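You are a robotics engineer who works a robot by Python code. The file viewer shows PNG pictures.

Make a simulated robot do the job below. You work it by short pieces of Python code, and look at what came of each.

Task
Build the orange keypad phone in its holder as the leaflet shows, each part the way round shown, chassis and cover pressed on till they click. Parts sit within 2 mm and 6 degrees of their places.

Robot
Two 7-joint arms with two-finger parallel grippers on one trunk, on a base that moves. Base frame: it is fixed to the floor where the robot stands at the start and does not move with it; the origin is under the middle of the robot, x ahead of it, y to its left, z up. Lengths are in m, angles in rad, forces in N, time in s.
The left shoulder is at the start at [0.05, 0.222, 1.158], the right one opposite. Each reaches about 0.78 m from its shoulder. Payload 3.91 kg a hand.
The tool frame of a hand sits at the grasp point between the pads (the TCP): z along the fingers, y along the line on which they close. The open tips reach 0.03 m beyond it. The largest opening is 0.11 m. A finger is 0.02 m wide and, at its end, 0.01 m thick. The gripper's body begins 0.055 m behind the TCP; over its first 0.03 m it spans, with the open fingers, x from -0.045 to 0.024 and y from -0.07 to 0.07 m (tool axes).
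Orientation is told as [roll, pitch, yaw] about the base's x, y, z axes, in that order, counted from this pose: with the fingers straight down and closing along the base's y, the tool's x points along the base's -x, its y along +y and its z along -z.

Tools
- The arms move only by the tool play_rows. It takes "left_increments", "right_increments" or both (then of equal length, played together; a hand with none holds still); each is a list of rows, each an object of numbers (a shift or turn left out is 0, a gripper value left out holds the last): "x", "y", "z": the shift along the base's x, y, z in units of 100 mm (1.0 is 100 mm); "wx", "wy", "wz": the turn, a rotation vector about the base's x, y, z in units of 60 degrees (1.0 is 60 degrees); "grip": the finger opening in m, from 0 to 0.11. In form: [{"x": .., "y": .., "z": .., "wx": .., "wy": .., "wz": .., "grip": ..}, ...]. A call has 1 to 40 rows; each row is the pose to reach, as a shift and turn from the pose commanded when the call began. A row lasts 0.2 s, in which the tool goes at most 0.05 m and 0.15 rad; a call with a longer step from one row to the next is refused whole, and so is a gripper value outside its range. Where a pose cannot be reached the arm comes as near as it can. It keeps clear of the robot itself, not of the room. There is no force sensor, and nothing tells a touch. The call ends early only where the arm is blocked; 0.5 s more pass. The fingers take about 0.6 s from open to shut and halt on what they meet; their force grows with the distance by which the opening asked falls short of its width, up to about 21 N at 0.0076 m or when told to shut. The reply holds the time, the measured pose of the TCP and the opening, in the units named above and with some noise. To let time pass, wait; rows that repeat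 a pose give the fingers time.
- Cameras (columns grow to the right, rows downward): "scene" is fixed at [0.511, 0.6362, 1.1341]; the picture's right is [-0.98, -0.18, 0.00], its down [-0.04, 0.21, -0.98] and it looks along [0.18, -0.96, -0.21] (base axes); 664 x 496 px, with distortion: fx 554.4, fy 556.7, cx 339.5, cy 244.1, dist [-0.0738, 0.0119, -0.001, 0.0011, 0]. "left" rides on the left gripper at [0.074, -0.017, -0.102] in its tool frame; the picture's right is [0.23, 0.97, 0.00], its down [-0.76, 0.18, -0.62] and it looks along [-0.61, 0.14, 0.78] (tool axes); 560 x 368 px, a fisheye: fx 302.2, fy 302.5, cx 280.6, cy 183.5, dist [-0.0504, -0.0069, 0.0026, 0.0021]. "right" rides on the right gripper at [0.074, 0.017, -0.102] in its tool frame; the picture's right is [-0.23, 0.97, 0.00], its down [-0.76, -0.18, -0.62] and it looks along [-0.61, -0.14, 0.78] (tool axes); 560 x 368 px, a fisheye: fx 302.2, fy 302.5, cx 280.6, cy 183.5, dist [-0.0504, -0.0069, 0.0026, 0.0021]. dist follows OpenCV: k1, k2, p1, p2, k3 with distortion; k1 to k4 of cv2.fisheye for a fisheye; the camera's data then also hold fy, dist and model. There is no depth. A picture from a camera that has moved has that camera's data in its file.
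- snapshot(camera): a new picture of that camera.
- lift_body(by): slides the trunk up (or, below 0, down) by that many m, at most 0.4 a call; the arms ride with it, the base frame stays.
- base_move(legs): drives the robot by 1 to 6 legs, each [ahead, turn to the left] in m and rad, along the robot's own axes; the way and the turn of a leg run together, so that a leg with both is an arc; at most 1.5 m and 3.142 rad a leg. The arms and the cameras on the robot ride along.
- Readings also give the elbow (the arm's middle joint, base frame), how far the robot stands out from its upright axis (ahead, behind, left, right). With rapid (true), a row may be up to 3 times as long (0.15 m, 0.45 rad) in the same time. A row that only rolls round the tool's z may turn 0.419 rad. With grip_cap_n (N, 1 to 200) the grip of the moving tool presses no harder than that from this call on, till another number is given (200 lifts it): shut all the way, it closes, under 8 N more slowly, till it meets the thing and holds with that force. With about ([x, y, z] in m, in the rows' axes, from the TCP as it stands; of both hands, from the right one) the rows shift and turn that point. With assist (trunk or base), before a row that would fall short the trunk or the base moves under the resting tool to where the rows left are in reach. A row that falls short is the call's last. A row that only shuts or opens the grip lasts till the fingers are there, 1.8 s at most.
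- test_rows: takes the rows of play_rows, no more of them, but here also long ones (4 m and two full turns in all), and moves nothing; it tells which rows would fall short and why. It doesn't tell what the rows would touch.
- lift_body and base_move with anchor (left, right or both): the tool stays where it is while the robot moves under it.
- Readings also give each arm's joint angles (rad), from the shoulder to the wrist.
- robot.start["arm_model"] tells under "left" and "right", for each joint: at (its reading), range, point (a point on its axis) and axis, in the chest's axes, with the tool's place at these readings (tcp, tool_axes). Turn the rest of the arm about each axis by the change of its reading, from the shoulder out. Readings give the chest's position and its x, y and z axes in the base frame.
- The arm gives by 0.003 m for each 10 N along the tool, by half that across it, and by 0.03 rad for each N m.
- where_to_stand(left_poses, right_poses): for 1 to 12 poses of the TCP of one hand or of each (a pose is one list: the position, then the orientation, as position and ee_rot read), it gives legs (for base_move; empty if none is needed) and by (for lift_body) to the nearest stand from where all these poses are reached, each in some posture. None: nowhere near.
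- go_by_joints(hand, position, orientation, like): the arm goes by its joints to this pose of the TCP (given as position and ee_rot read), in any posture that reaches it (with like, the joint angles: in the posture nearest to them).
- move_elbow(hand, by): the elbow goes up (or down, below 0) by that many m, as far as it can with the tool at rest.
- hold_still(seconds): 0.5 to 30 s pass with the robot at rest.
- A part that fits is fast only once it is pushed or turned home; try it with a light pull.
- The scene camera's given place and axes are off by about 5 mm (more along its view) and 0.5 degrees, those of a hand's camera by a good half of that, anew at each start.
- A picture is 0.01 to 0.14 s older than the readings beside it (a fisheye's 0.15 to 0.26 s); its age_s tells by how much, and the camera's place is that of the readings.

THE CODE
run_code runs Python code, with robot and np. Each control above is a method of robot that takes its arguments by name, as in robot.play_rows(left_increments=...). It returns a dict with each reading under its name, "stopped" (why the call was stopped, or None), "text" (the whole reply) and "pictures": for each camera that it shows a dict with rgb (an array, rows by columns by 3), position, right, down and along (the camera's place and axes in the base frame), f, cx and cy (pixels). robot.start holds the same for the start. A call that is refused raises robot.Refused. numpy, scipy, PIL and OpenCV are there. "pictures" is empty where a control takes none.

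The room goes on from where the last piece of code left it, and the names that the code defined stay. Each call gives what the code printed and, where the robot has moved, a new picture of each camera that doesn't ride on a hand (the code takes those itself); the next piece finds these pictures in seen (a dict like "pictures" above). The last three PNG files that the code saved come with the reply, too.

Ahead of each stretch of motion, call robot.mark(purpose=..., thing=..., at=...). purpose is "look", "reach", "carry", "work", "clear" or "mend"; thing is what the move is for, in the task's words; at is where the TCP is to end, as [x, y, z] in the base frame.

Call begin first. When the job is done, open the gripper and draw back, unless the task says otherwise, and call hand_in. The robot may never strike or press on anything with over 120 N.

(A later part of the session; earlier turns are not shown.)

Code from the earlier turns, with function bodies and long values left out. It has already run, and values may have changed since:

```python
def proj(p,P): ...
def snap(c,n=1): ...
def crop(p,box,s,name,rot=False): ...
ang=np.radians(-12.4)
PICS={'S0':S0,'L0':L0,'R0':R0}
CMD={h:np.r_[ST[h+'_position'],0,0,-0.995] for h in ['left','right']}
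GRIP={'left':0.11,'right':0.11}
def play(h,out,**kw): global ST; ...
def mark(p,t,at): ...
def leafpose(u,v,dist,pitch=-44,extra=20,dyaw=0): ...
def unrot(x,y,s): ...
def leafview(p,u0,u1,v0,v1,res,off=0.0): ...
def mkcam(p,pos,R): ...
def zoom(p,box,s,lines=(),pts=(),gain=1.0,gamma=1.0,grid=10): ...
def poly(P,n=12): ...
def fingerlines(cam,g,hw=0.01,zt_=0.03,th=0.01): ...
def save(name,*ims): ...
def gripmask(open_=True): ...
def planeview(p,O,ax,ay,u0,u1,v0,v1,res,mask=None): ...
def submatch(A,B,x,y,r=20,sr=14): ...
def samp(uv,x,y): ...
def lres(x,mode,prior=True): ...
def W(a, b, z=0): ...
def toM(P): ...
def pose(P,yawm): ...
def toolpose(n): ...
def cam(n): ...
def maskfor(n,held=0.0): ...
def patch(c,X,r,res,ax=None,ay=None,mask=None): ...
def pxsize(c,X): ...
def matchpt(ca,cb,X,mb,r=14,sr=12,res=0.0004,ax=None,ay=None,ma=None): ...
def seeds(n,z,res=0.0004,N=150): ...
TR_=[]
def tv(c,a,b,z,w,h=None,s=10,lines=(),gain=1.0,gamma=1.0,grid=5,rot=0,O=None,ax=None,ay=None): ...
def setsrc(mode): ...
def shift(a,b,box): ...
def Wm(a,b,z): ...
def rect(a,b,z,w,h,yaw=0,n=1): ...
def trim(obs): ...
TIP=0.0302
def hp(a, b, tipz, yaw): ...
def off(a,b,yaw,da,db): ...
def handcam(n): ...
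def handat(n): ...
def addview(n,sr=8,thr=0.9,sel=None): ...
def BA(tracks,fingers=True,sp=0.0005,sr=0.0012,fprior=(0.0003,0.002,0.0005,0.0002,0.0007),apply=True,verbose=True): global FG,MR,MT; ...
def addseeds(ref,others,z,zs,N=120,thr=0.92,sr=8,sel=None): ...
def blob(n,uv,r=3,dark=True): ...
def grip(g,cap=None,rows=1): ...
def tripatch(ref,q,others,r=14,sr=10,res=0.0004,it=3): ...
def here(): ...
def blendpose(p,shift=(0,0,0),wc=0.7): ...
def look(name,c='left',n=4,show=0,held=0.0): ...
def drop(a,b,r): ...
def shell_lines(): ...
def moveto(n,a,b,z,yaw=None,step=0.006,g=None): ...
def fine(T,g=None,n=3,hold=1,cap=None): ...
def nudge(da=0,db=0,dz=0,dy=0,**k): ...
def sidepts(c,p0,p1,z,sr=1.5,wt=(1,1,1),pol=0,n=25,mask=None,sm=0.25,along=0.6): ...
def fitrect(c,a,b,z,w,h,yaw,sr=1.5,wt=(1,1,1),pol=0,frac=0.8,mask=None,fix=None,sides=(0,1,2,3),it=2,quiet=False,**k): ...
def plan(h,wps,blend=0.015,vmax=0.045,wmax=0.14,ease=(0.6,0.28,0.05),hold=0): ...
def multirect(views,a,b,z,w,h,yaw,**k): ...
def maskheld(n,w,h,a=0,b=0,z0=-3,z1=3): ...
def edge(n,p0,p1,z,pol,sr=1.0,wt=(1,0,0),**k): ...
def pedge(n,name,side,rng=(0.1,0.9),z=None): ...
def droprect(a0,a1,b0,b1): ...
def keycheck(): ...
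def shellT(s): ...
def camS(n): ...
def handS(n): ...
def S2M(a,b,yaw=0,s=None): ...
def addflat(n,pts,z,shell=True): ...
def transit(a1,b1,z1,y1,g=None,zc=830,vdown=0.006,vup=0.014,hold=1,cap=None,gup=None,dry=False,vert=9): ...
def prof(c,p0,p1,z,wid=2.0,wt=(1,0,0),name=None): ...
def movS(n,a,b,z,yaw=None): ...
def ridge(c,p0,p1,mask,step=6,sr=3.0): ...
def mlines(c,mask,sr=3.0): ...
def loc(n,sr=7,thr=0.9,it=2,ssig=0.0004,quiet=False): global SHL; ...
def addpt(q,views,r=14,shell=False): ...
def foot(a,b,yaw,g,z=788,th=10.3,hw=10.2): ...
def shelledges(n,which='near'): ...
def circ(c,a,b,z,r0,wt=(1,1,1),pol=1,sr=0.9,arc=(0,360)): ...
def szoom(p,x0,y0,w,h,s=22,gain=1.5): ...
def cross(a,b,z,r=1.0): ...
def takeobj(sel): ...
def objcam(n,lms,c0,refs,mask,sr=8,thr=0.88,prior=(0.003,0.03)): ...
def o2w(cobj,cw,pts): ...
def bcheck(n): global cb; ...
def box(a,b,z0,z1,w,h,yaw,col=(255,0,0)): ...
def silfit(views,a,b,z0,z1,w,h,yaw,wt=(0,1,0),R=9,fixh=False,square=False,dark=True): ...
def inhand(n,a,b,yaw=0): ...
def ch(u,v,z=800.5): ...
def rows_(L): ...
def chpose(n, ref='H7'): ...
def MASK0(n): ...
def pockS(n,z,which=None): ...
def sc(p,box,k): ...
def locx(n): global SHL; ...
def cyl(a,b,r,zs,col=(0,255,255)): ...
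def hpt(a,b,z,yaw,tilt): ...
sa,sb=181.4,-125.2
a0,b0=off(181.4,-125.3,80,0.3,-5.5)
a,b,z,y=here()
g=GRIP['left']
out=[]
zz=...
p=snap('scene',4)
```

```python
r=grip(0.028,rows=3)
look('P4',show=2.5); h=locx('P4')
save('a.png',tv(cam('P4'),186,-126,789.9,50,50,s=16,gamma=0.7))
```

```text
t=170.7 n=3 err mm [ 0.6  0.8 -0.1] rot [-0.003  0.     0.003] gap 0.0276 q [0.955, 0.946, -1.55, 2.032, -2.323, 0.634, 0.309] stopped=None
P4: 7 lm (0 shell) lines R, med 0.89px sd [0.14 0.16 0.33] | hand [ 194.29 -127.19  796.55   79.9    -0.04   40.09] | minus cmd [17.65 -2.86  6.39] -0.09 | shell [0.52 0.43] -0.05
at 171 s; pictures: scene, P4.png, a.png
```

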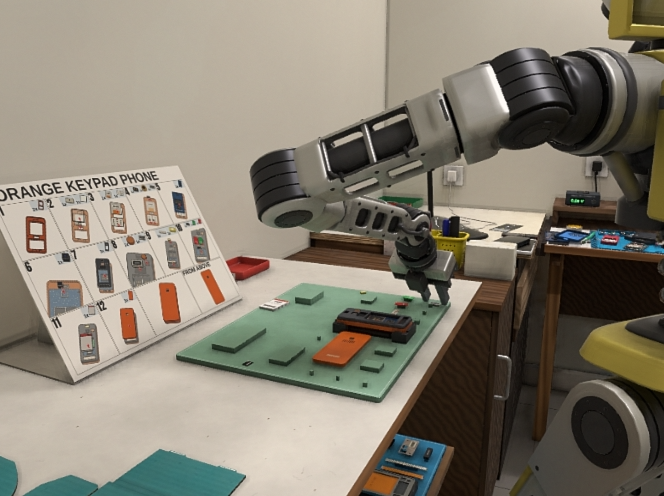

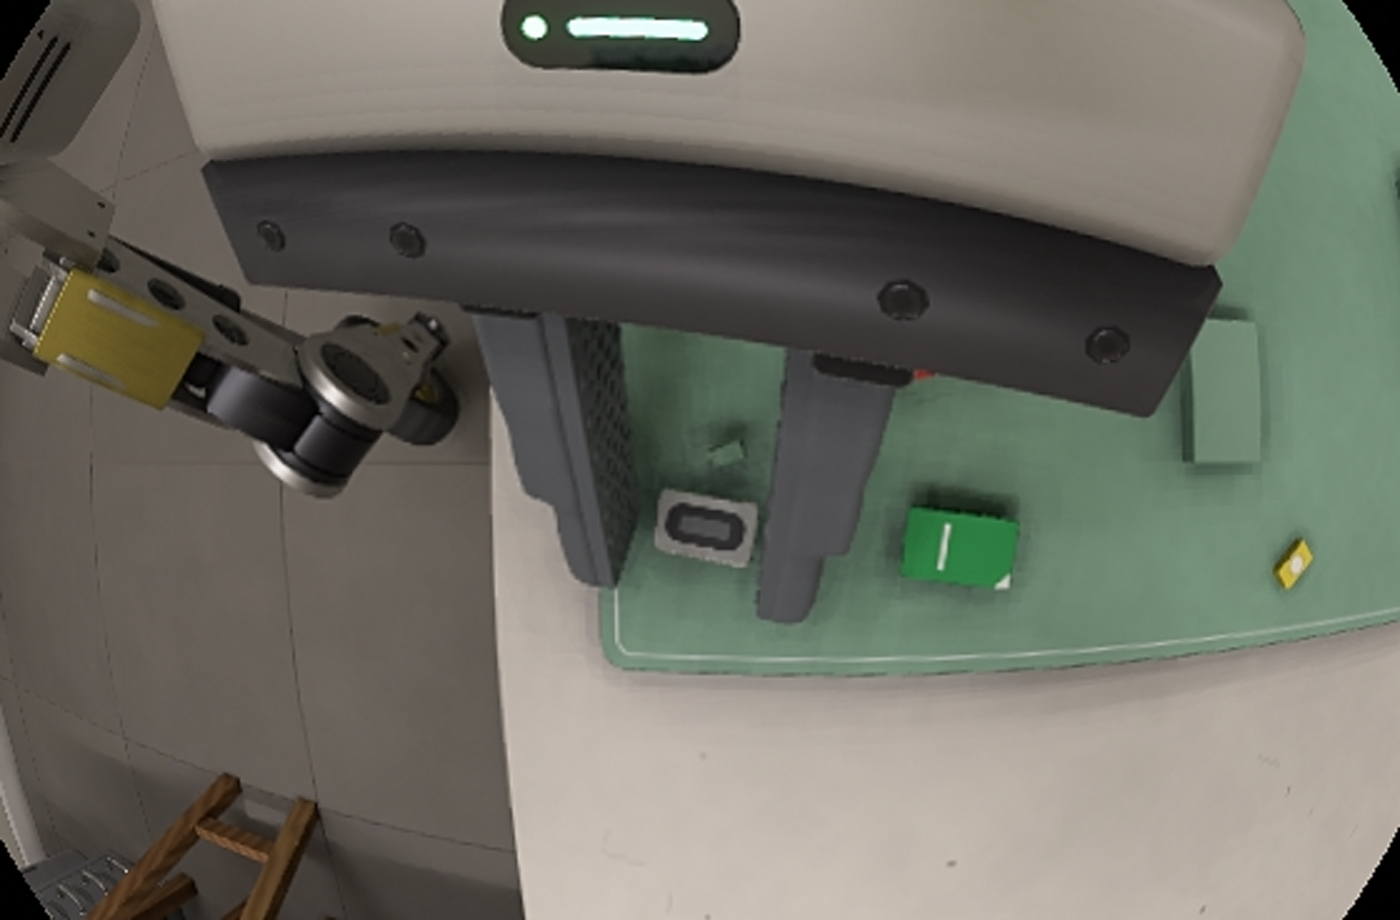

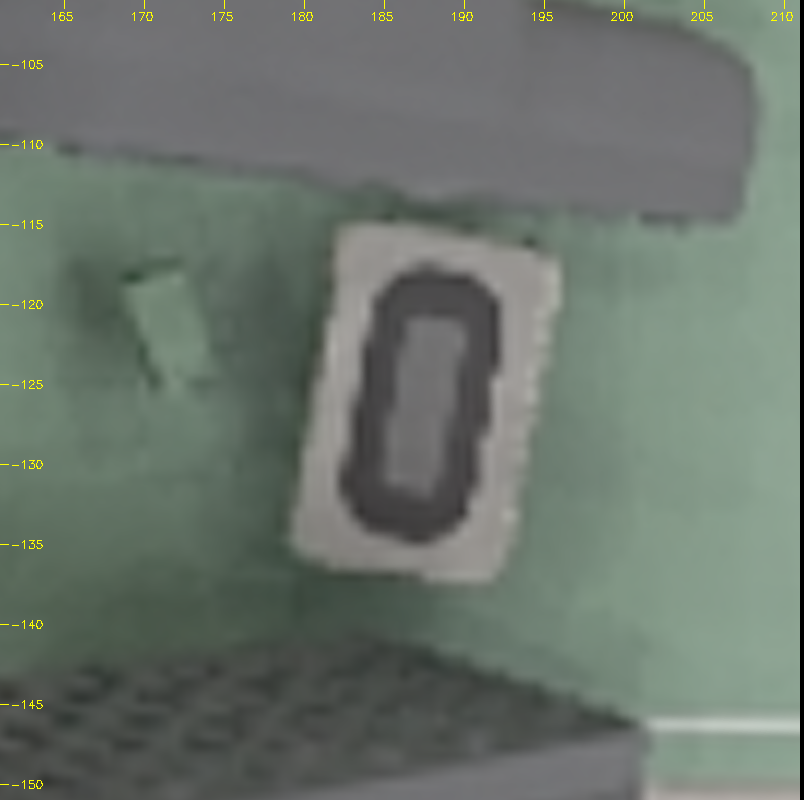

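```python
x=fitrect(cam('P4'),187.5,-126.3,789.9,21.6,13.6,80.5,sr=1.0,wt=(1,-0.3,0.5))
g=GRIP['left']; A0=np.array([*off(a,b,y,0,-9.5),zz]); A1=np.array([*off(x[0],x[1],x[4],0.3,0),796.5])+[0.3,0,0]
mark('reach','speaker',hp(x[0],x[1],789.9,x[4]))
out=[]
for f,l in zip([0.1,0.28,0.47,0.66,0.83,0.95,1,1],[1.5,2.5,3,3,2.5,1.2,0,0]):
    P=A0+(A1-A0)*f; out.append(np.r_[hpt(P[0],P[1],P[2]+l,y+(x[4]-y)*f,40*(1-f)),g])
r=play('left',np.array(out))
look('P5'); h=locx('P5')
x=fitrect(cam('P5'),x[0],x[1],789.9,21.6,13.6,x[4],sr=1.0,wt=(1,-0.3,0.5)); print(inhand('P5',x[0],x[1],x[4]))
save('a.png',tv(cam('P5'),186,-126,789.9,50,50,s=16,gamma=0.7,lines=box(x[0],x[1],786.3,789.9,21.6,13.6,x[4])))
```

```text
rect [ 187.56 -126.25   21.38   13.68   79.76] z 789.9 n [25 25 25 25] mad 0.11
t=172.6 n=8 err mm [ 2.   0.7 -1.4] rot [-0.    -0.001 -0.001] gap 0.0276 q [1.26, 0.543, -1.651, 1.754, -1.88, 1.388, 0.278] stopped=None
P5: 12 lm (0 shell) lines R, med 0.61px sd [0.23 0.12 0.33] | hand [ 187.69 -125.68  795.57   79.59    0.01    0.03] | minus cmd [-0.22  0.27 -0.93] -0.17 | shell [0.52 0.43] -0.05
rect [ 187.58 -126.77   21.49   13.81   79.72] z 789.9 n [25 25 25 25] mad 0.09
[-1.09 -0.09  0.13]
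at 173 s; pictures: scene, a.png
```

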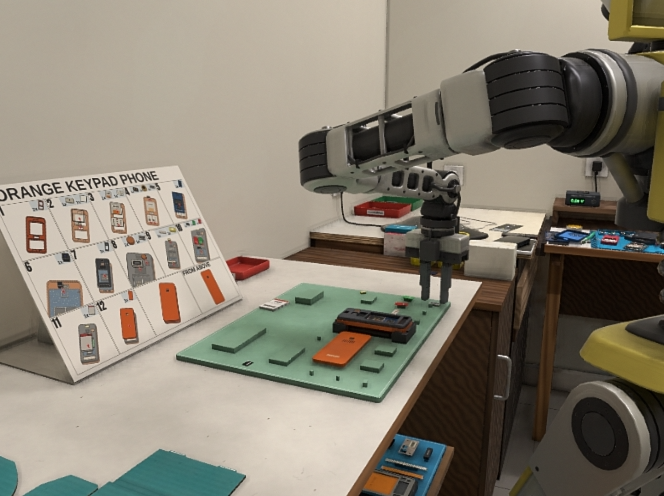

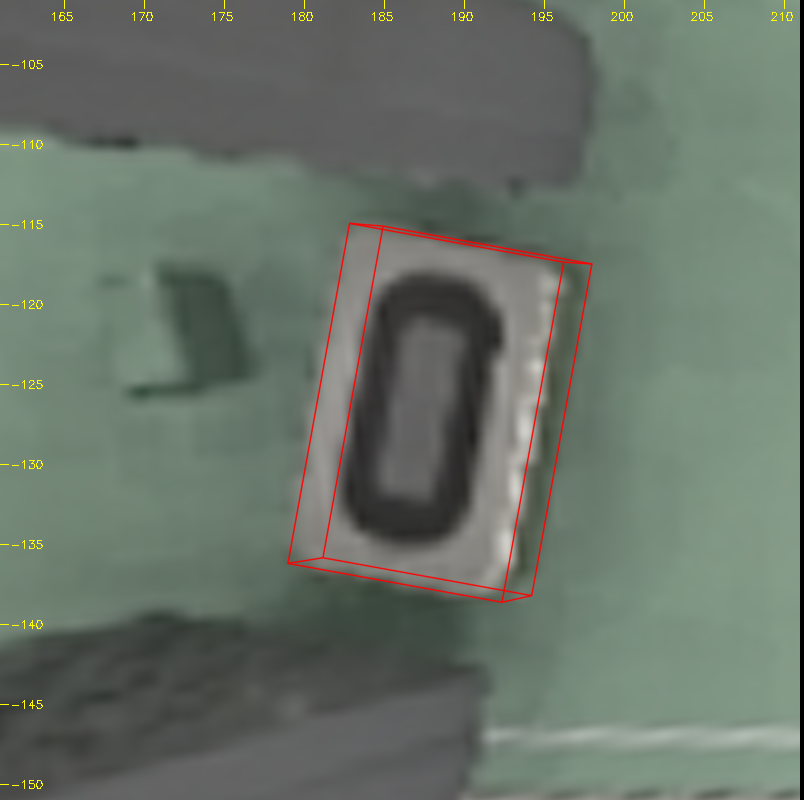

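```python
a0,b0=off(x[0],x[1],x[4],0.3,0)
r=fine(moveto('P5',a0,b0,790.0,x[4]),n=4,hold=2)
look('P6'); h=locx('P6')
x=fitrect(cam('P6'),x[0],x[1],789.9,21.6,13.6,x[4],sr=1.0,wt=(1,-0.3,0.5)); print(inhand('P6',x[0],x[1],x[4]))
zt=789.9-h[2]
xo=fitrect(handcam('P6'),-0.3,0,zt,17,8.6,0,sr=1.0,frac=0.4); print(zt)
save('a.png',tv(handcam('P6'),0,0,zt,40,40,s=20,gamma=0.7,lines=box(-0.3,0,zt-3.6,zt,21.6,13.6,0)))
```

```text
t=173.8 n=6 err mm [0.9 0.4 0.7] rot [-0.002 -0.    -0.003] gap 0.0276 q [1.251, 0.539, -1.655, 1.745, -1.89, 1.377, 0.278] stopped=None
P6: 13 lm (0 shell) lines R, med 0.62px sd [0.16 0.12 0.27] | hand [ 187.3  -126.4   790.58   79.64    0.06    0.14] | minus cmd [-0.55  0.35 -0.35] -0.25 | shell [0.52 0.43] -0.05
rect [ 187.47 -127.     21.6    13.84   79.36] z 789.9 n [25 25 25 25] mad 0.11
[-0.55 -0.28 -0.28]
rect [-0.5   0.16 17.19  8.45 -1.26] z -0.6800000000000637 n [25 25 25 25] mad 0.09
-0.6800000000000637
at 174 s; pictures: scene, a.png
```

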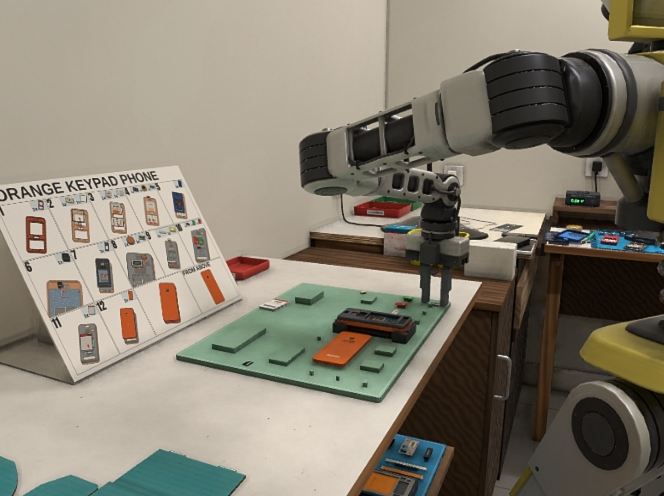

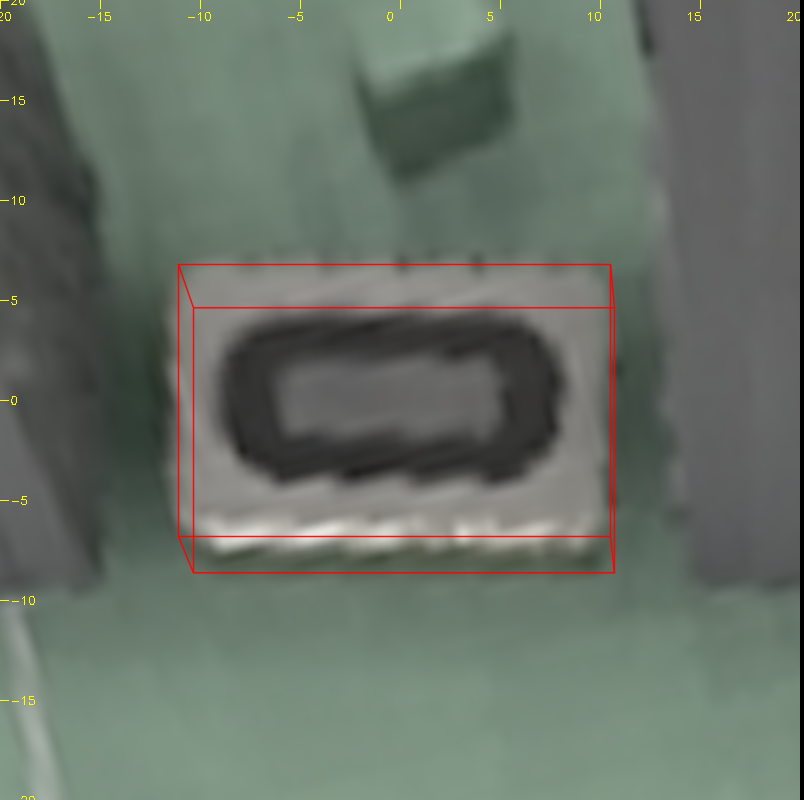

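```python
a,b,z,y=here(); g=GRIP['left']
r=play('left',rows_([(a,b,z-0.6,y,g),(a,b,z-0.6,y,0.0235)]))
look('P7'); h=locx('P7')
zt=789.9-h[2]; print(zt)
xo=fitrect(handcam('P7'),-0.5,0.1,zt,17,8.6,0,sr=1.0,frac=0.4)
```

```text
t=174.7 n=2 err mm [ 0.9  0.8 -1.2] rot [-0.002 -0.    -0.003] gap 0.0241 q [1.248, 0.539, -1.656, 1.744, -1.892, 1.375, 0.276] stopped=None
P7: 13 lm (0 shell) lines R, med 0.67px sd [0.17 0.12 0.27] | hand [ 187.27 -126.25  789.34   79.68    0.07    0.15] | minus cmd [-0.58  0.5  -0.99] -0.21 | shell [0.52 0.43] -0.05
0.5599999999999454
rect [-0.75  0.13 17.18  8.48 -1.08] z 0.5599999999999454 n [25 25 25 25] mad 0.08
at 175 s; pictures: scene
```

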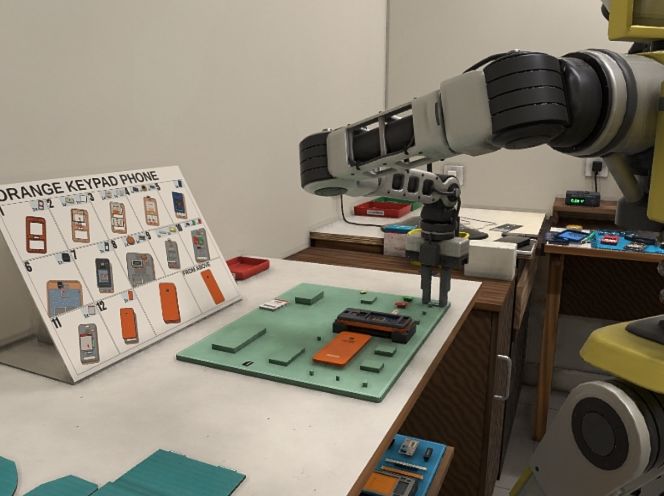

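```python
r=grip(0.0190,cap=3,rows=2)
look('P8',held=0.009); h=locx('P8')
xo=fitrect(handcam('P8'),-0.5,0.3,zt,17,8.6,0,sr=1.0,frac=0.4)
save('a.png',*[tv(handcam(n),0,0,zt,36,36,s=20,gamma=0.7,lines=box(-0.3,-0.3,zt-3.6,zt,21.6,13.6,0)) for n in ['P7','P8']])
```

```text
t=175.3 n=2 err mm [ 0.9  0.8 -1.2] rot [-0.002 -0.    -0.003] gap 0.0215 q [1.248, 0.539, -1.656, 1.744, -1.892, 1.375, 0.276] stopped=None
P8: 13 lm (0 shell) lines R, med 0.66px sd [0.17 0.12 0.28] | hand [ 187.2  -126.3   789.42   79.67    0.07    0.15] | minus cmd [-0.65  0.45 -0.91] -0.22 | shell [0.52 0.43] -0.05
rect [-0.35  0.31 17.19  8.51  0.55] z 0.5599999999999454 n [25 25 25 25] mad 0.11
at 175 s; pictures: scene, a.png
```

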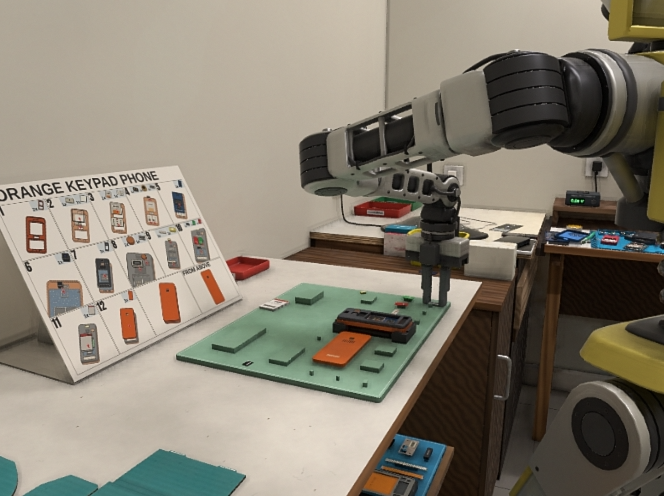

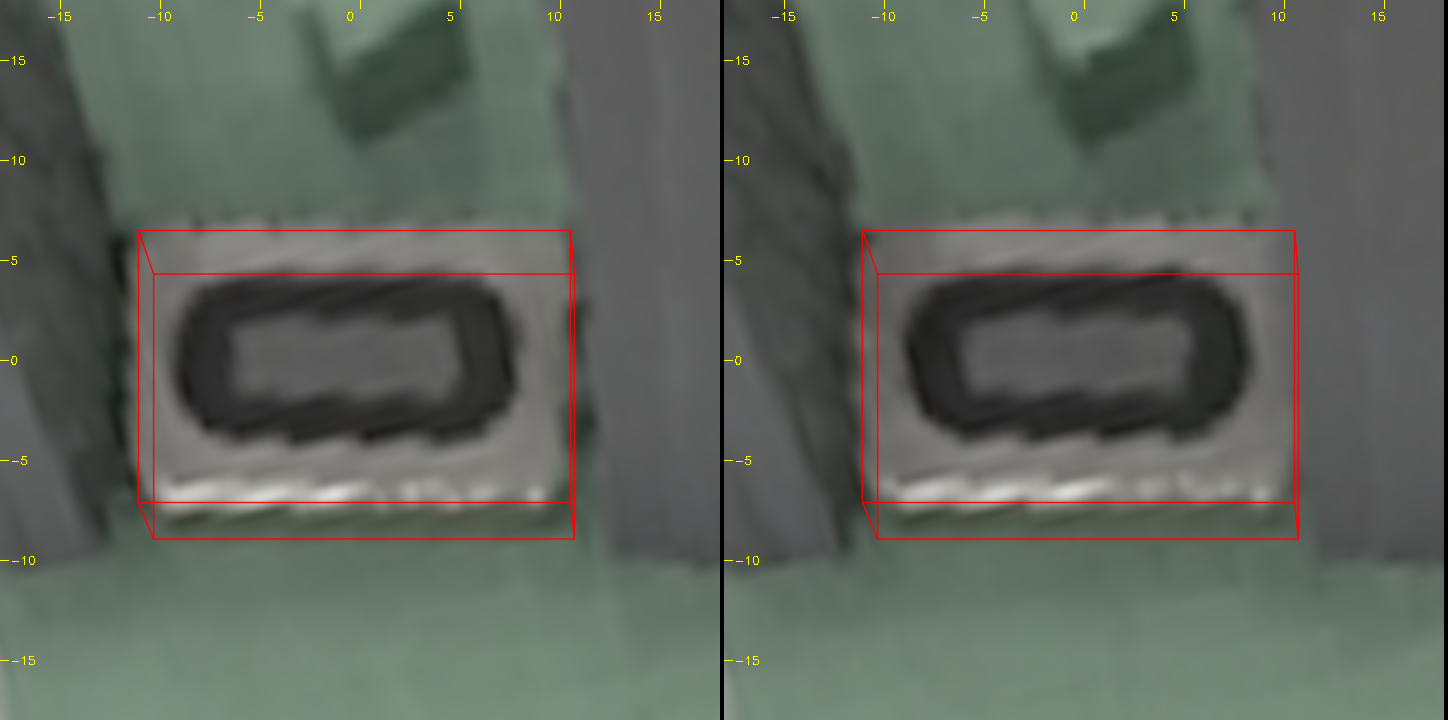

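```python
OFFP=np.array([-0.52,0.08,-0.62,-0.08])
def movP(n,a,b,z,yaw,w=0.75,prior=None):
    pr=OFFP if prior is None else np.array(prior)
    T=movS(n,a,b,z,yaw); q=toM(T[:3])*1000; t=np.array([q[0],q[1],q[2]-TIP*1000,np.degrees(T[5]-ang)])
    h=handat(n); c=np.array(here()); o=h[:4]-c; o[3]=(o[3]+180)%360-180
    return hp(*(t+w*(o-pr)))
a1,b1,y1=S2M(6.95,-44.45,0)
mark('carry','speaker',hp(a1,b1,815.4,y1))
r=transit(a1+0.5,b1-0.1,824,y1,zc=832,vert=4)
look('P9',show=2.5,held=0.009); h=loc('P9'); print(handS('P9'))
xo=fitrect(handcam('P9'),-0.5,0.3,zt,17,8.6,0,sr=1.0,frac=0.4)
save('a.png',tv(camS('P9'),7,-42,813.8,44,44,s=18,gamma=0.6,gain=1.4,lines=[(rect(6.65,-44.35,813.8,22.4,14.4,0),(255,0,0))]))
```

```text
t=178.8 n=17 err mm [ 0.3  1.  -1. ] rot [ 0.001 -0.002  0.004] gap 0.0215 q [1.34, 1.223, -1.742, 2.129, -1.852, 1.29, -1.407] stopped=None
P9: 45 lm (9 shell) lines RN, med 0.21px sd [0.06 0.06 0.05] | hand [  7.02 -44.36 823.43   0.04   0.01  -0.09] | minus cmd [-0.97 -0.24 -0.57] 0.09 | shell [0.48 0.46] -0.06
[  6.52 -44.82 823.43   0.1    0.01  -0.09]
rect [-0.36  0.32 17.23  8.51  0.65] z 0.5599999999999454 n [25 25 25 25] mad 0.11
at 179 s; pictures: scene, P9.png, a.png
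```

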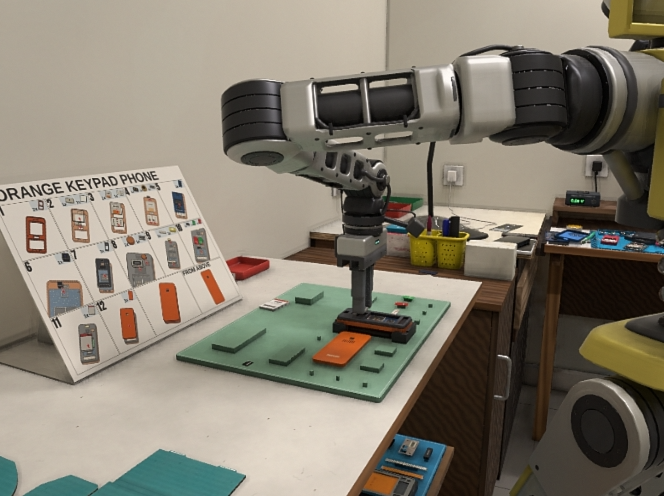

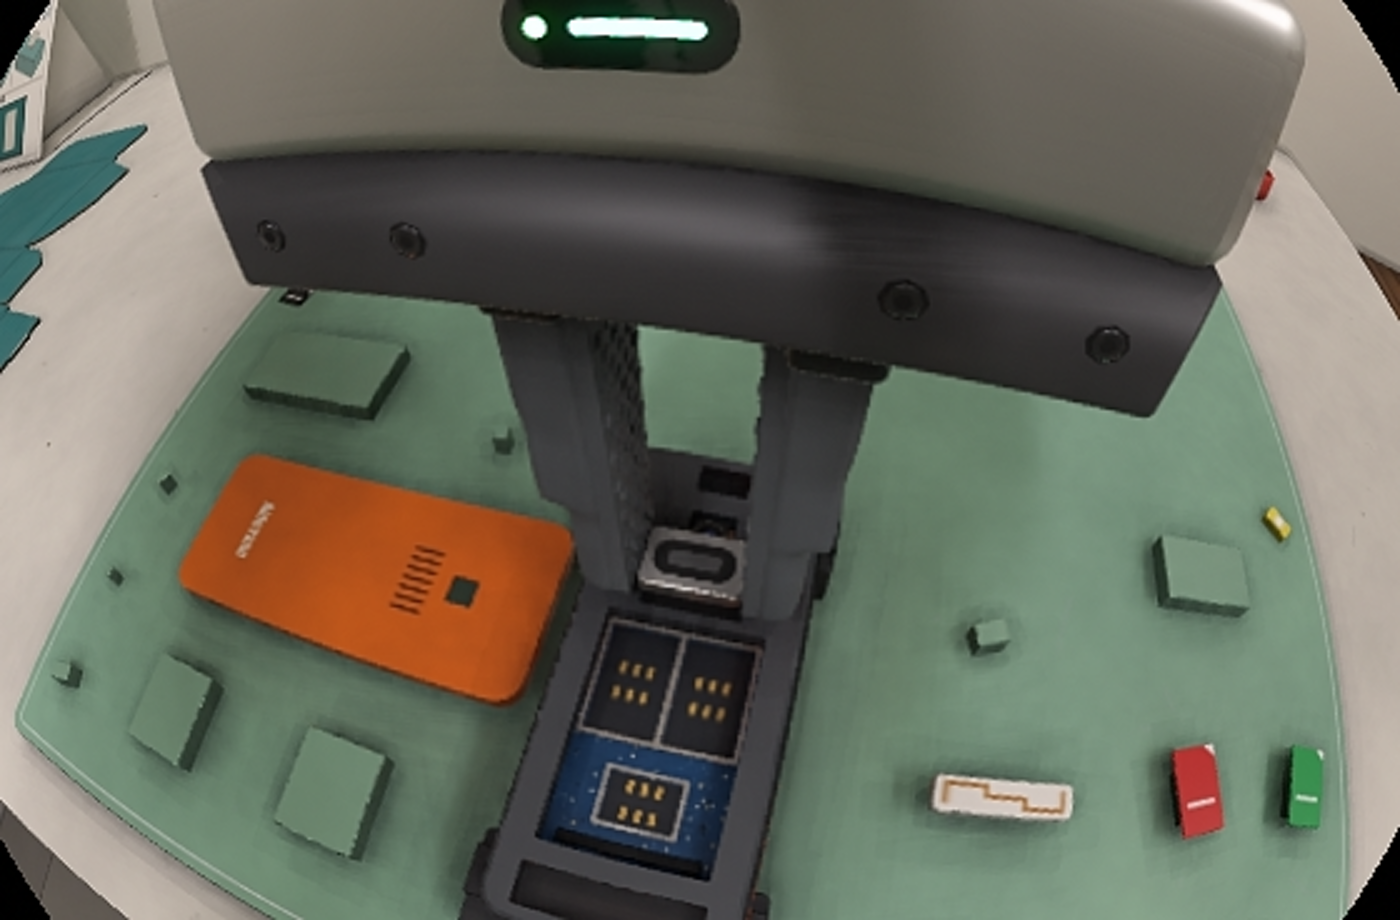

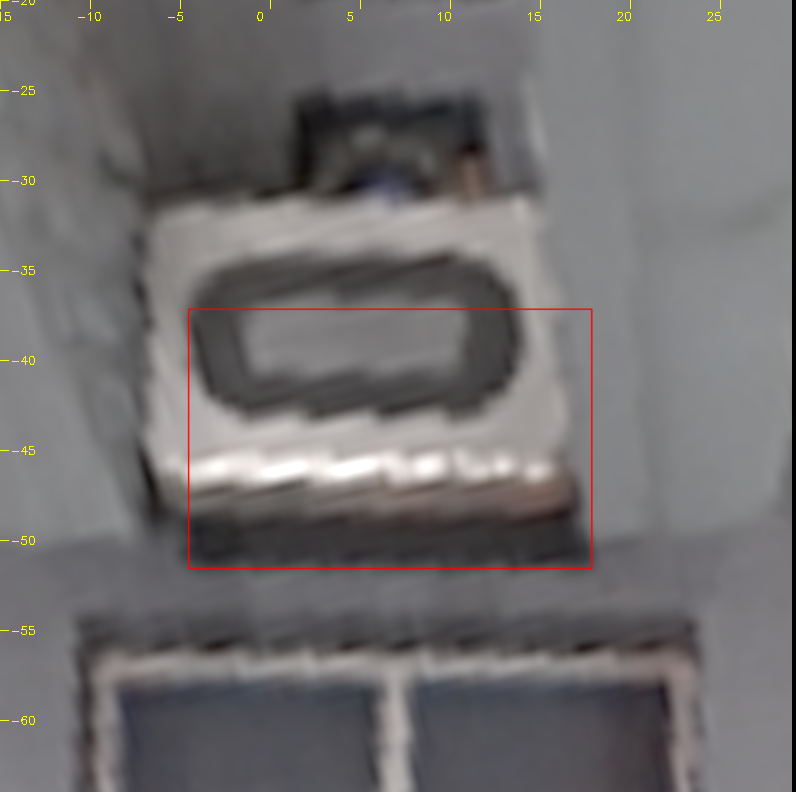

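```python
c=camS('P9'); prof(c,(6.6,-54),(6.6,-49.5),813.8,16,(1,1,1),'near'); prof(c,(-8,-50.5),(0,-50.5),813.8,1,(1,1,1),'left')
r=fine(movP('P9',6.95,-44.5,815.3,0,w=0.6),n=5,hold=2)
look('P10',held=0.009); h=loc('P10'); print(handS('P10'))
xo=fitrect(handcam('P10'),-0.5,0.3,zt,17,8.6,0,sr=1.0,frac=0.4)
save('a.png',tv(camS('P10'),7,-44,813.8,36,36,s=22,gamma=0.6,gain=1.4,lines=[(rect(6.65,-44.35,813.8,22.4,14.4,0),(255,0,0))]))
```

```text
near -53.70(+29) -51.55(-83)
left -7.35(-23) -5.00(-58) -1.70(+13)
t=180.3 n=7 err mm [0.5 0.1 0.3] rot [ 0.001 -0.002  0.004] gap 0.0215 q [1.323, 1.213, -1.749, 2.114, -1.869, 1.271, -1.405] stopped=None
P10: 47 lm (10 shell) lines RN, med 0.18px sd [0.06 0.06 0.05] | hand [  7.51 -43.98 815.3    0.13   0.04  -0.09] | minus cmd [-0.64  0.01 -0.6 ] 0.18 | shell [0.53 0.44] -0.07
[  6.95 -44.42 815.3    0.2    0.04  -0.09]
rect [-0.37  0.33 17.23  8.52  0.43] z 0.5599999999999454 n [25 25 25 25] mad 0.11
at 180 s; pictures: scene, a.png
```

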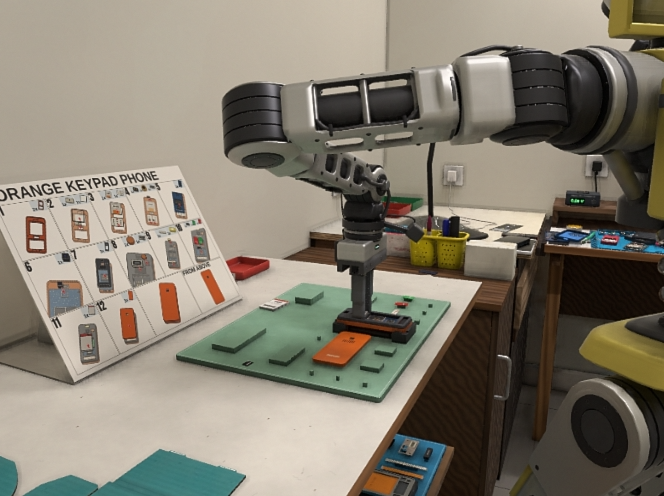

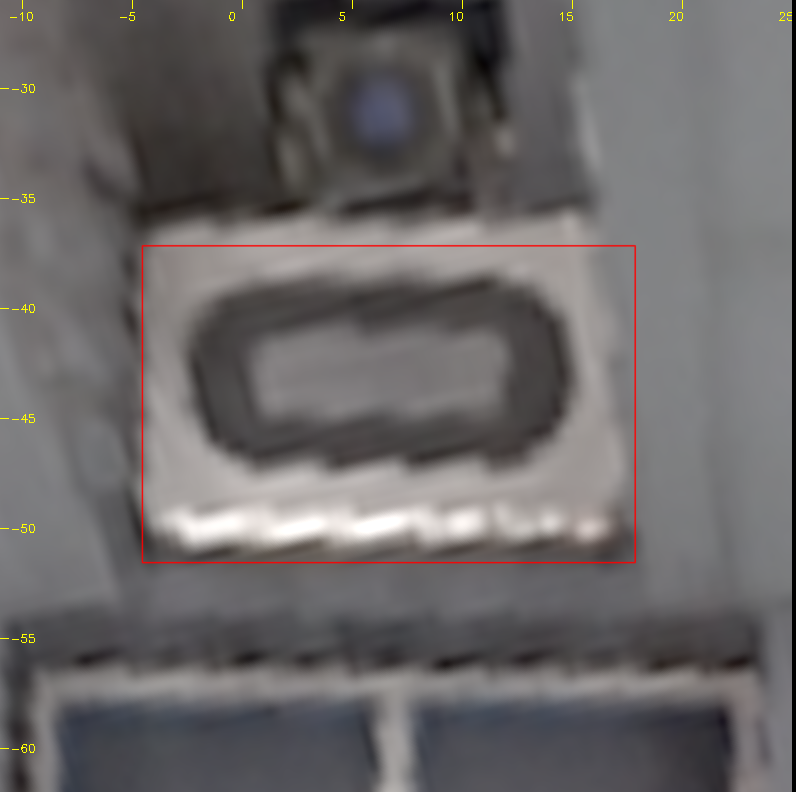

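```python
mark('clear','speaker',CMD['left'])
r=grip(0.0255,rows=2)
look('P11'); h=loc('P11'); print(handS('P11'))
xo=fitrect(camS('P11'),6.65,-44.35,813.8,17,8.6,0,sr=1.0,frac=0.4)
save('a.png',tv(camS('P11'),7,-44,813.8,36,36,s=22,gamma=0.6,gain=1.4,lines=[(rect(6.65,-44.35,813.8,22.4,14.4,0),(255,0,0))]),
 np.vstack([tv(cam(n),86,-73,796.8,50,20,s=14,gamma=0.9) for n in ['P11','V4']]))
```

```text
t=180.9 n=2 err mm [0.5 0.1 0.4] rot [ 0.001 -0.002  0.004] gap 0.0256 q [1.323, 1.213, -1.749, 2.115, -1.869, 1.271, -1.405] stopped=None
P11: 48 lm (11 shell) lines RN, med 0.19px sd [0.06 0.06 0.05] | hand [  7.51 -44.03 815.33   0.12   0.04  -0.08] | minus cmd [-0.64 -0.04 -0.57] 0.17 | shell [0.55 0.43] -0.12
[  6.92 -44.46 815.33   0.24   0.04  -0.08]
rect [  6.59 -44.42  17.23   8.47  -1.92] z 813.8 n [25 25 25 25] mad 0.09
at 181 s; pictures: scene, a.png
```

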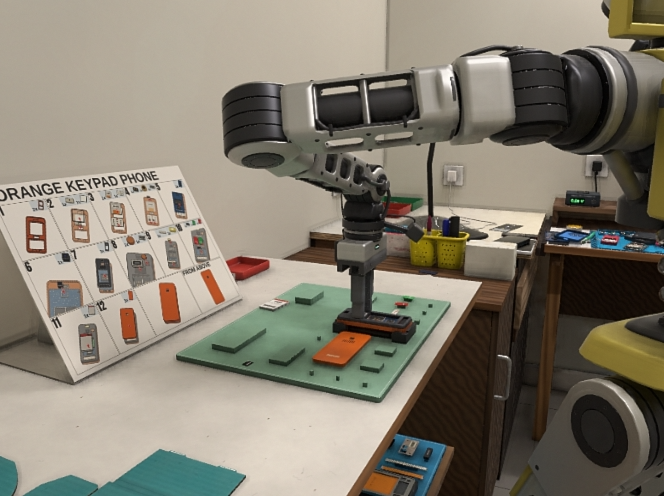

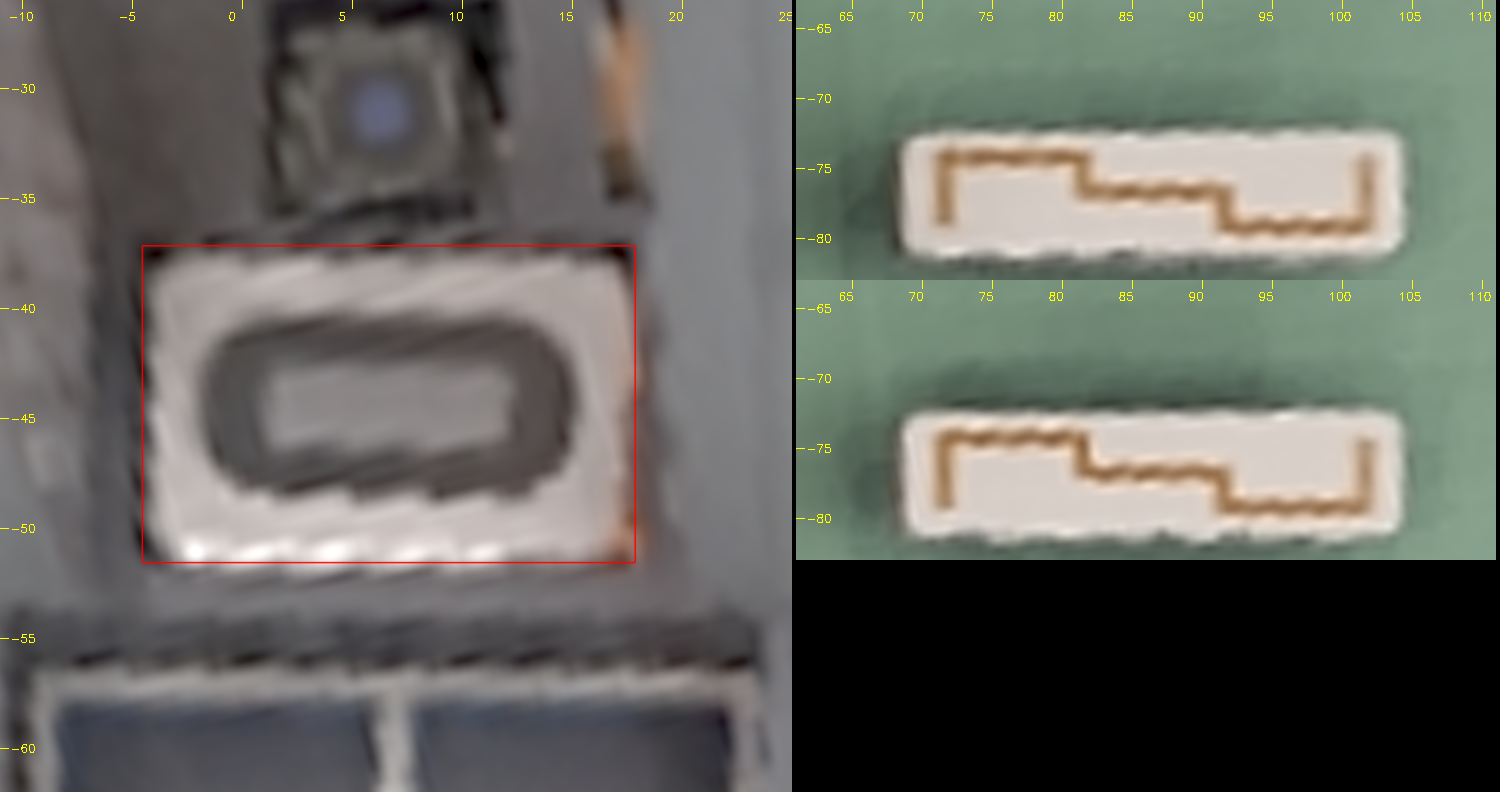

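```python
for t in TR_:
    if t.get('shell') and not t.get('gone'):
        p=toM(t['X'])*1000
        if -53<p[1]<-35: t['gone']=True
X=multirect(['P11','V4','H10','J4','K4','E6'],86.6,-76.8,796.8,35.7,8.8,0.3,sr=1.2,wt=(1,-0.3,0.5))
ims=[tv(cam(n),197,26,789,26,26,s=16,gamma=0.8) for n in ['P1','P4','D1','E1']]
ims2=[tv(cam(n),197,26,789,26,26,s=16,gamma=0.8) for n in ['P6','V4','D2','E3']]
save('a.png',np.vstack([np.hstack(ims),np.hstack(ims2)]))
im=leafview(PICS['LC'],0.13,0.42,0.07,0.19,0.0002)
save('b.png',im)
```

```text
P11 [ 86.42 -76.81  35.67   8.76   0.26]
  V4 [ 86.46 -76.87  35.52   8.89   0.24]
  H10 [ 86.5  -76.71  35.63   8.77   0.28]
  J4 [ 86.39 -76.8   35.48   9.17  -0.24]
  K4 [ 86.62 -76.91  35.47   8.69   0.33]
  E6 [ 86.38 -77.17  35.7    9.02   0.15]
centre [ 86.35 -76.89 797.05] [[-0.0, -0.0], [0.1, 0.1], [0.1, -0.1], [-0.1, 0.1], [-0.2, 0.1], [0.2, -0.0]]
at 181 s; pictures: a.png, b.png
```

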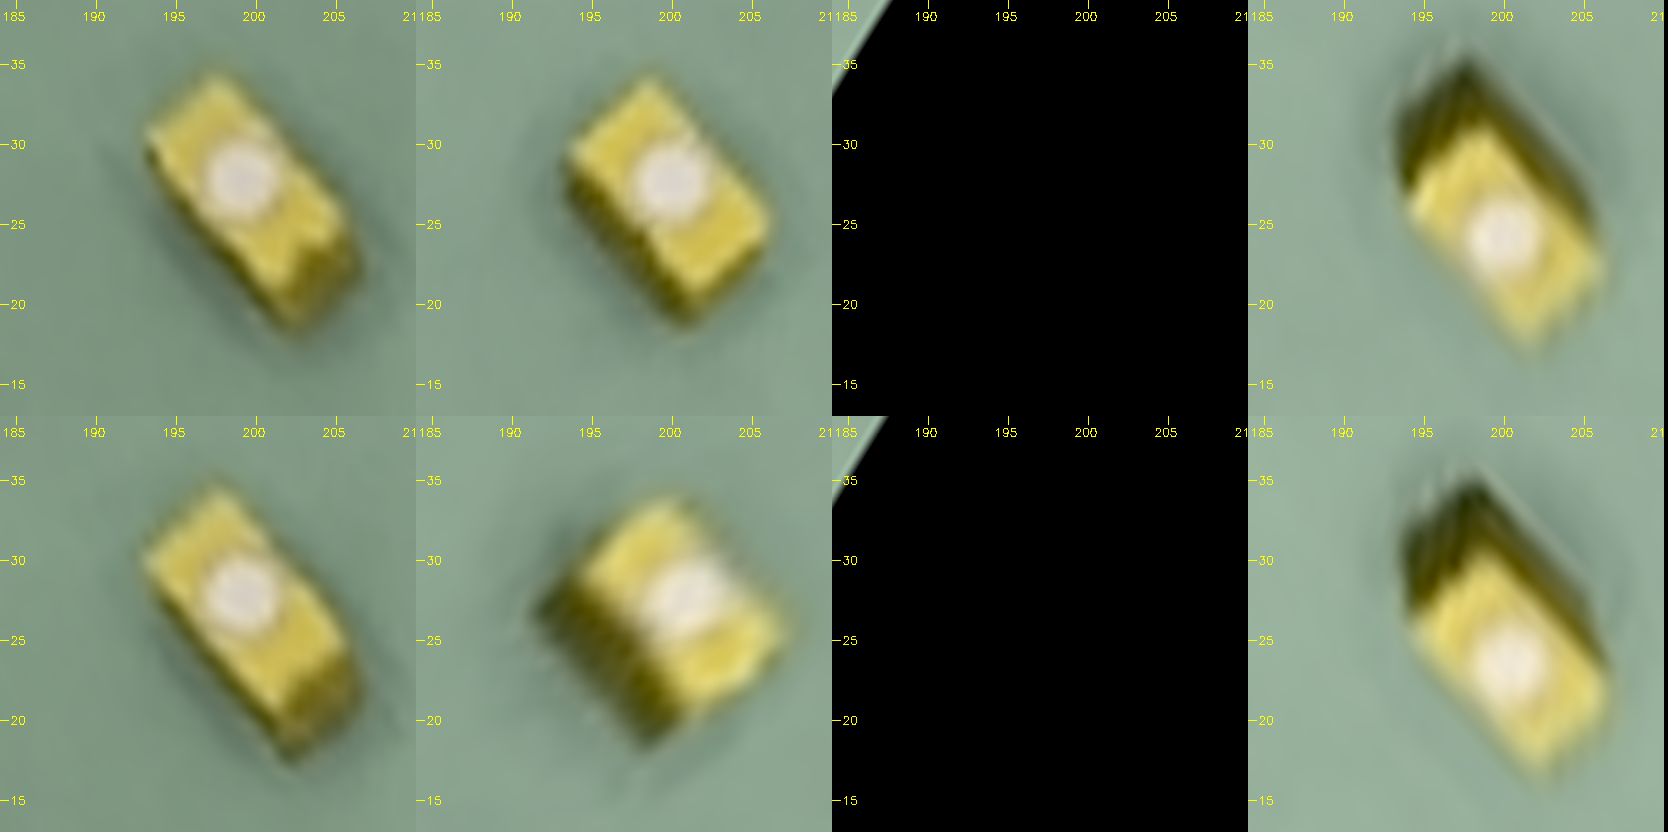

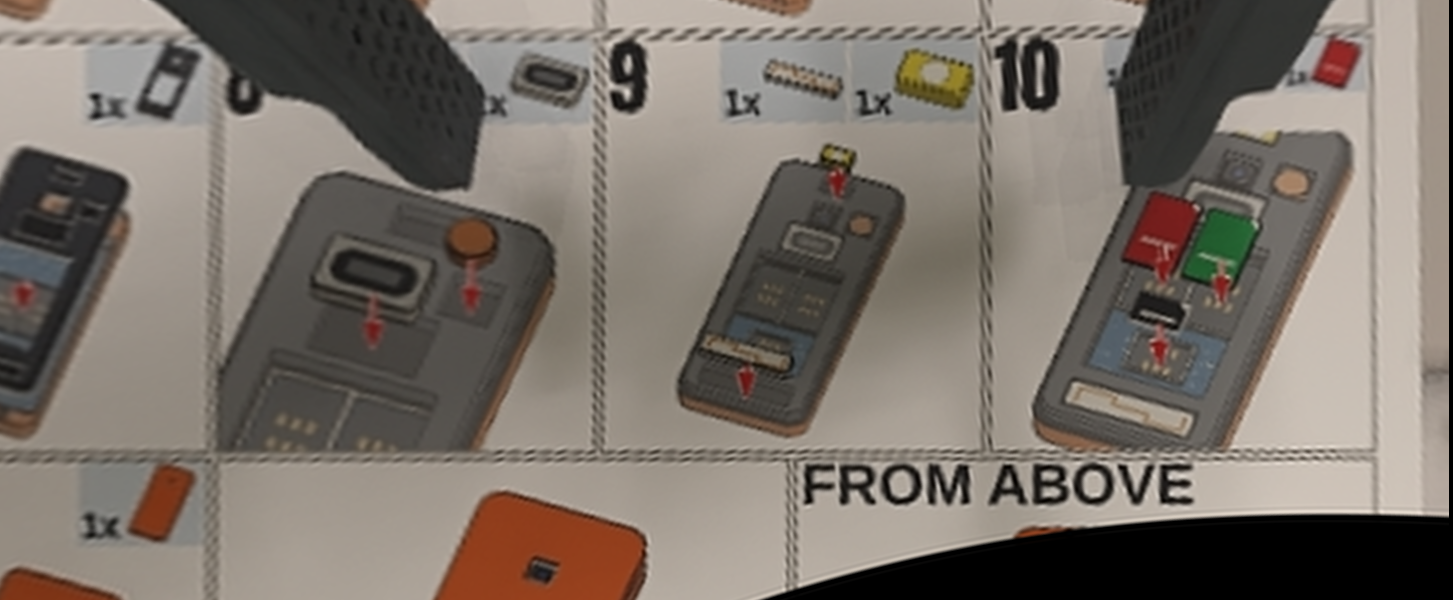

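```python
mark('reach','antenna',hp(86.7,-76.85,797,0.25))
r=transit(87.3,-76.95,805,0.3,g=0.041,zc=826)
look('A1'); h=locx('A1')
x=fitrect(cam('A1'),86.4,-76.85,797.0,35.6,8.8,0.25,sr=1.2,wt=(1,-0.3,0.5)); print(inhand('A1',x[0],x[1],x[4]))
save('a.png',tv(cam('A1'),86,-77,797,70,40,s=16,gamma=0.8,lines=box(86.4,-76.85,793.4,797,35.6,8.8,0.25)))
```

```text
t=182.6 n=8 err mm [ 1.1  0.  -0.5] rot [-0.001 -0.002  0.   ] gap 0.0407 q [1.332, 0.911, -1.756, 1.997, -1.869, 1.297, -1.22] stopped=None
A1: 33 lm (9 shell) lines RN, med 0.27px sd [0.05 0.07 0.05] | hand [ 86.71 -76.68 804.57   0.17  -0.03  -0.07] | minus cmd [-0.59  0.27 -0.43] -0.13 | shell [0.54 0.43] -0.12
rect [ 86.29 -76.9   35.27   8.85   0.06] z 797.0 n [25 25 25 25] mad 0.09
[-0.42 -0.21 -0.11]
at 183 s; pictures: scene, a.png
```

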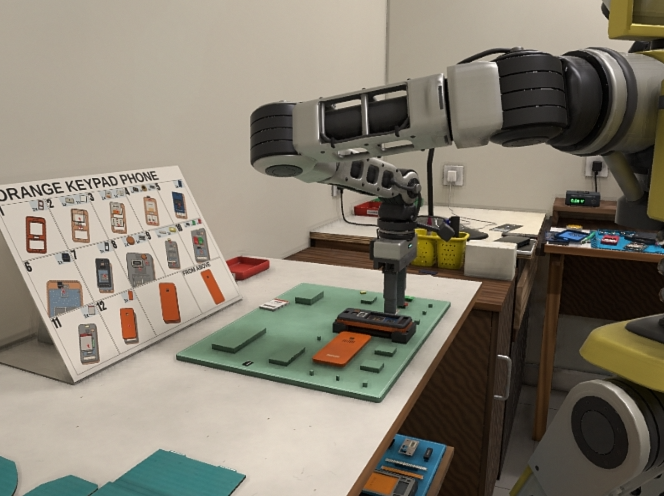

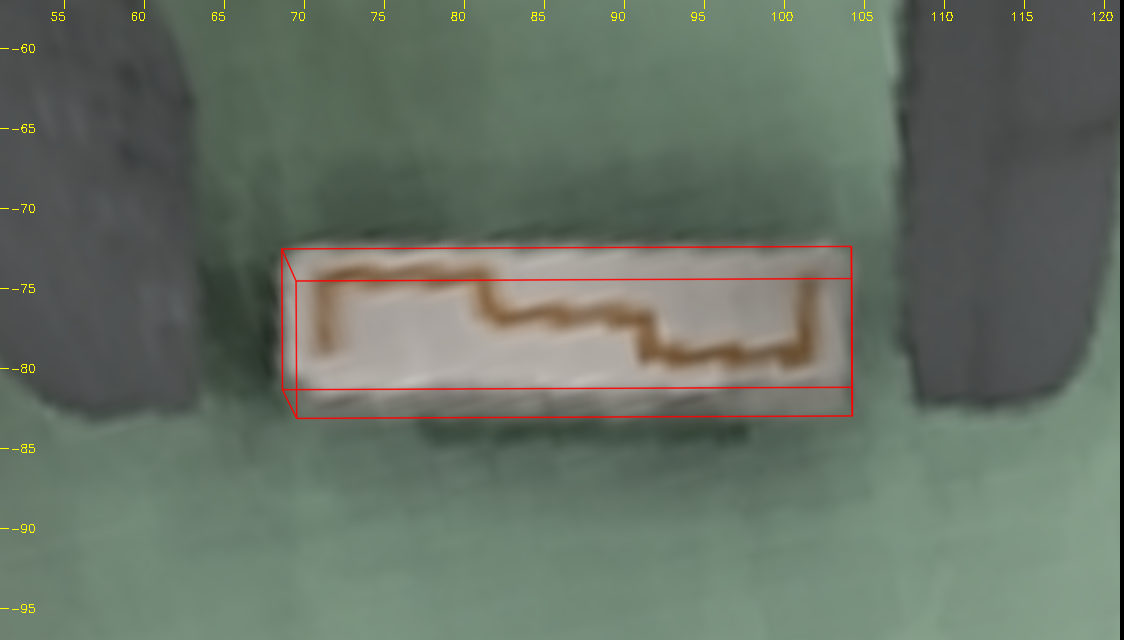

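```python
r=fine(moveto('A1',86.7,-76.85,796.8,0.25),n=4,hold=2)
look('A2'); h=locx('A2'); zt=797.0-h[2]; print(zt)
def antpose(n,zt,c=None,a=-0.3,b=0):
    c=handcam(n) if c is None else c
    from scipy.ndimage import map_coordinates
    # dark trace: fit its centre line
    segs=[((-15,-2.2),(-15,2.0)),((-14,2.5),(-6,2.5)),((-4,0),(4,0)),((6,-2.5),(14,-2.5)),((15,-2.0),(15,2.2))]
    g=c['f32'].sum(2); pts=[]
    for k,(p,q) in enumerate(segs):
        p=np.array(p,float);q=np.array(q,float); d=(q-p)/np.linalg.norm(q-p); nr=np.array([-d[1],d[0]])
        for t in np.linspace(0.1,0.9,12):
            m=p+(q-p)*t+[a,b]; s=np.arange(-1.3,1.31,0.05); P=m+s[:,None]*nr
            uv=proj(c,np.array([Wm(u,v,zt) for u,v in P])); val=map_coordinates(g,[uv[:,1],uv[:,0]],order=3)
            w=np.clip(np.median(val[[0,1,-2,-1]])*0.93-val,0,None)
            if w.sum()>0: pts.append((k,*(P*w[:,None]).sum(0)/w.sum()))
    pts=np.array(pts); M=[pts[pts[:,0]==k,1:].mean(0) for k in range(5)]
    yaw=np.degrees(np.arctan2((M[3][1]-M[1][1])+5.0,M[3][0]-M[1][0]))
    o=np.array([(M[0][0]+M[4][0])/2,(M[1][1]+M[2][1]+M[3][1])/3,M[4][0]-M[0][0],M[1][1]-M[3][1]]); print(n,'a,b,len,step',o.round(2)); return o
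antpose('A2',zt)
r=grip(0.0325,cap=3,rows=3)
look('A3',held=0.008); h=locx('A3'); antpose('A3',zt)
save('a.png',np.vstack([tv(handcam(n),0,0,zt,56,24,s=20,gamma=0.8,lines=box(-0.3,0,zt-3.6,zt,35.6,8.8,0)) for n in ['A2','A3']]))
```

```text
t=183.9 n=6 err mm [-0.  -0.1 -0.3] rot [ 0.001 -0.002 -0.003] gap 0.0407 q [1.316, 0.904, -1.761, 1.984, -1.885, 1.283, -1.22] stopped=None
A2: 30 lm (9 shell) lines RN, med 0.28px sd [0.05 0.07 0.05] | hand [ 86.82 -76.65 796.28   0.14  -0.02  -0.06] | minus cmd [-0.47  0.47 -0.95] -0.24 | shell [0.54 0.43] -0.12
0.7200000000000273
A2 a,b,len,step [-0.38 -0.05 30.04  4.97]
t=185.1 n=3 err mm [ 0.1 -0.1 -0.3] rot [-0.001 -0.002 -0.003] gap 0.0358 q [1.316, 0.904, -1.761, 1.984, -1.885, 1.283, -1.22] stopped=None
A3: 30 lm (8 shell) lines RN, med 0.30px sd [0.05 0.07 0.05] | hand [ 86.86 -76.64 796.43   0.14  -0.05  -0.07] | minus cmd [-0.43  0.48 -0.8 ] -0.24 | shell [0.54 0.43] -0.12
A3 a,b,len,step [-0.31  0.26 29.99  4.55]
at 185 s; pictures: scene, a.png
```

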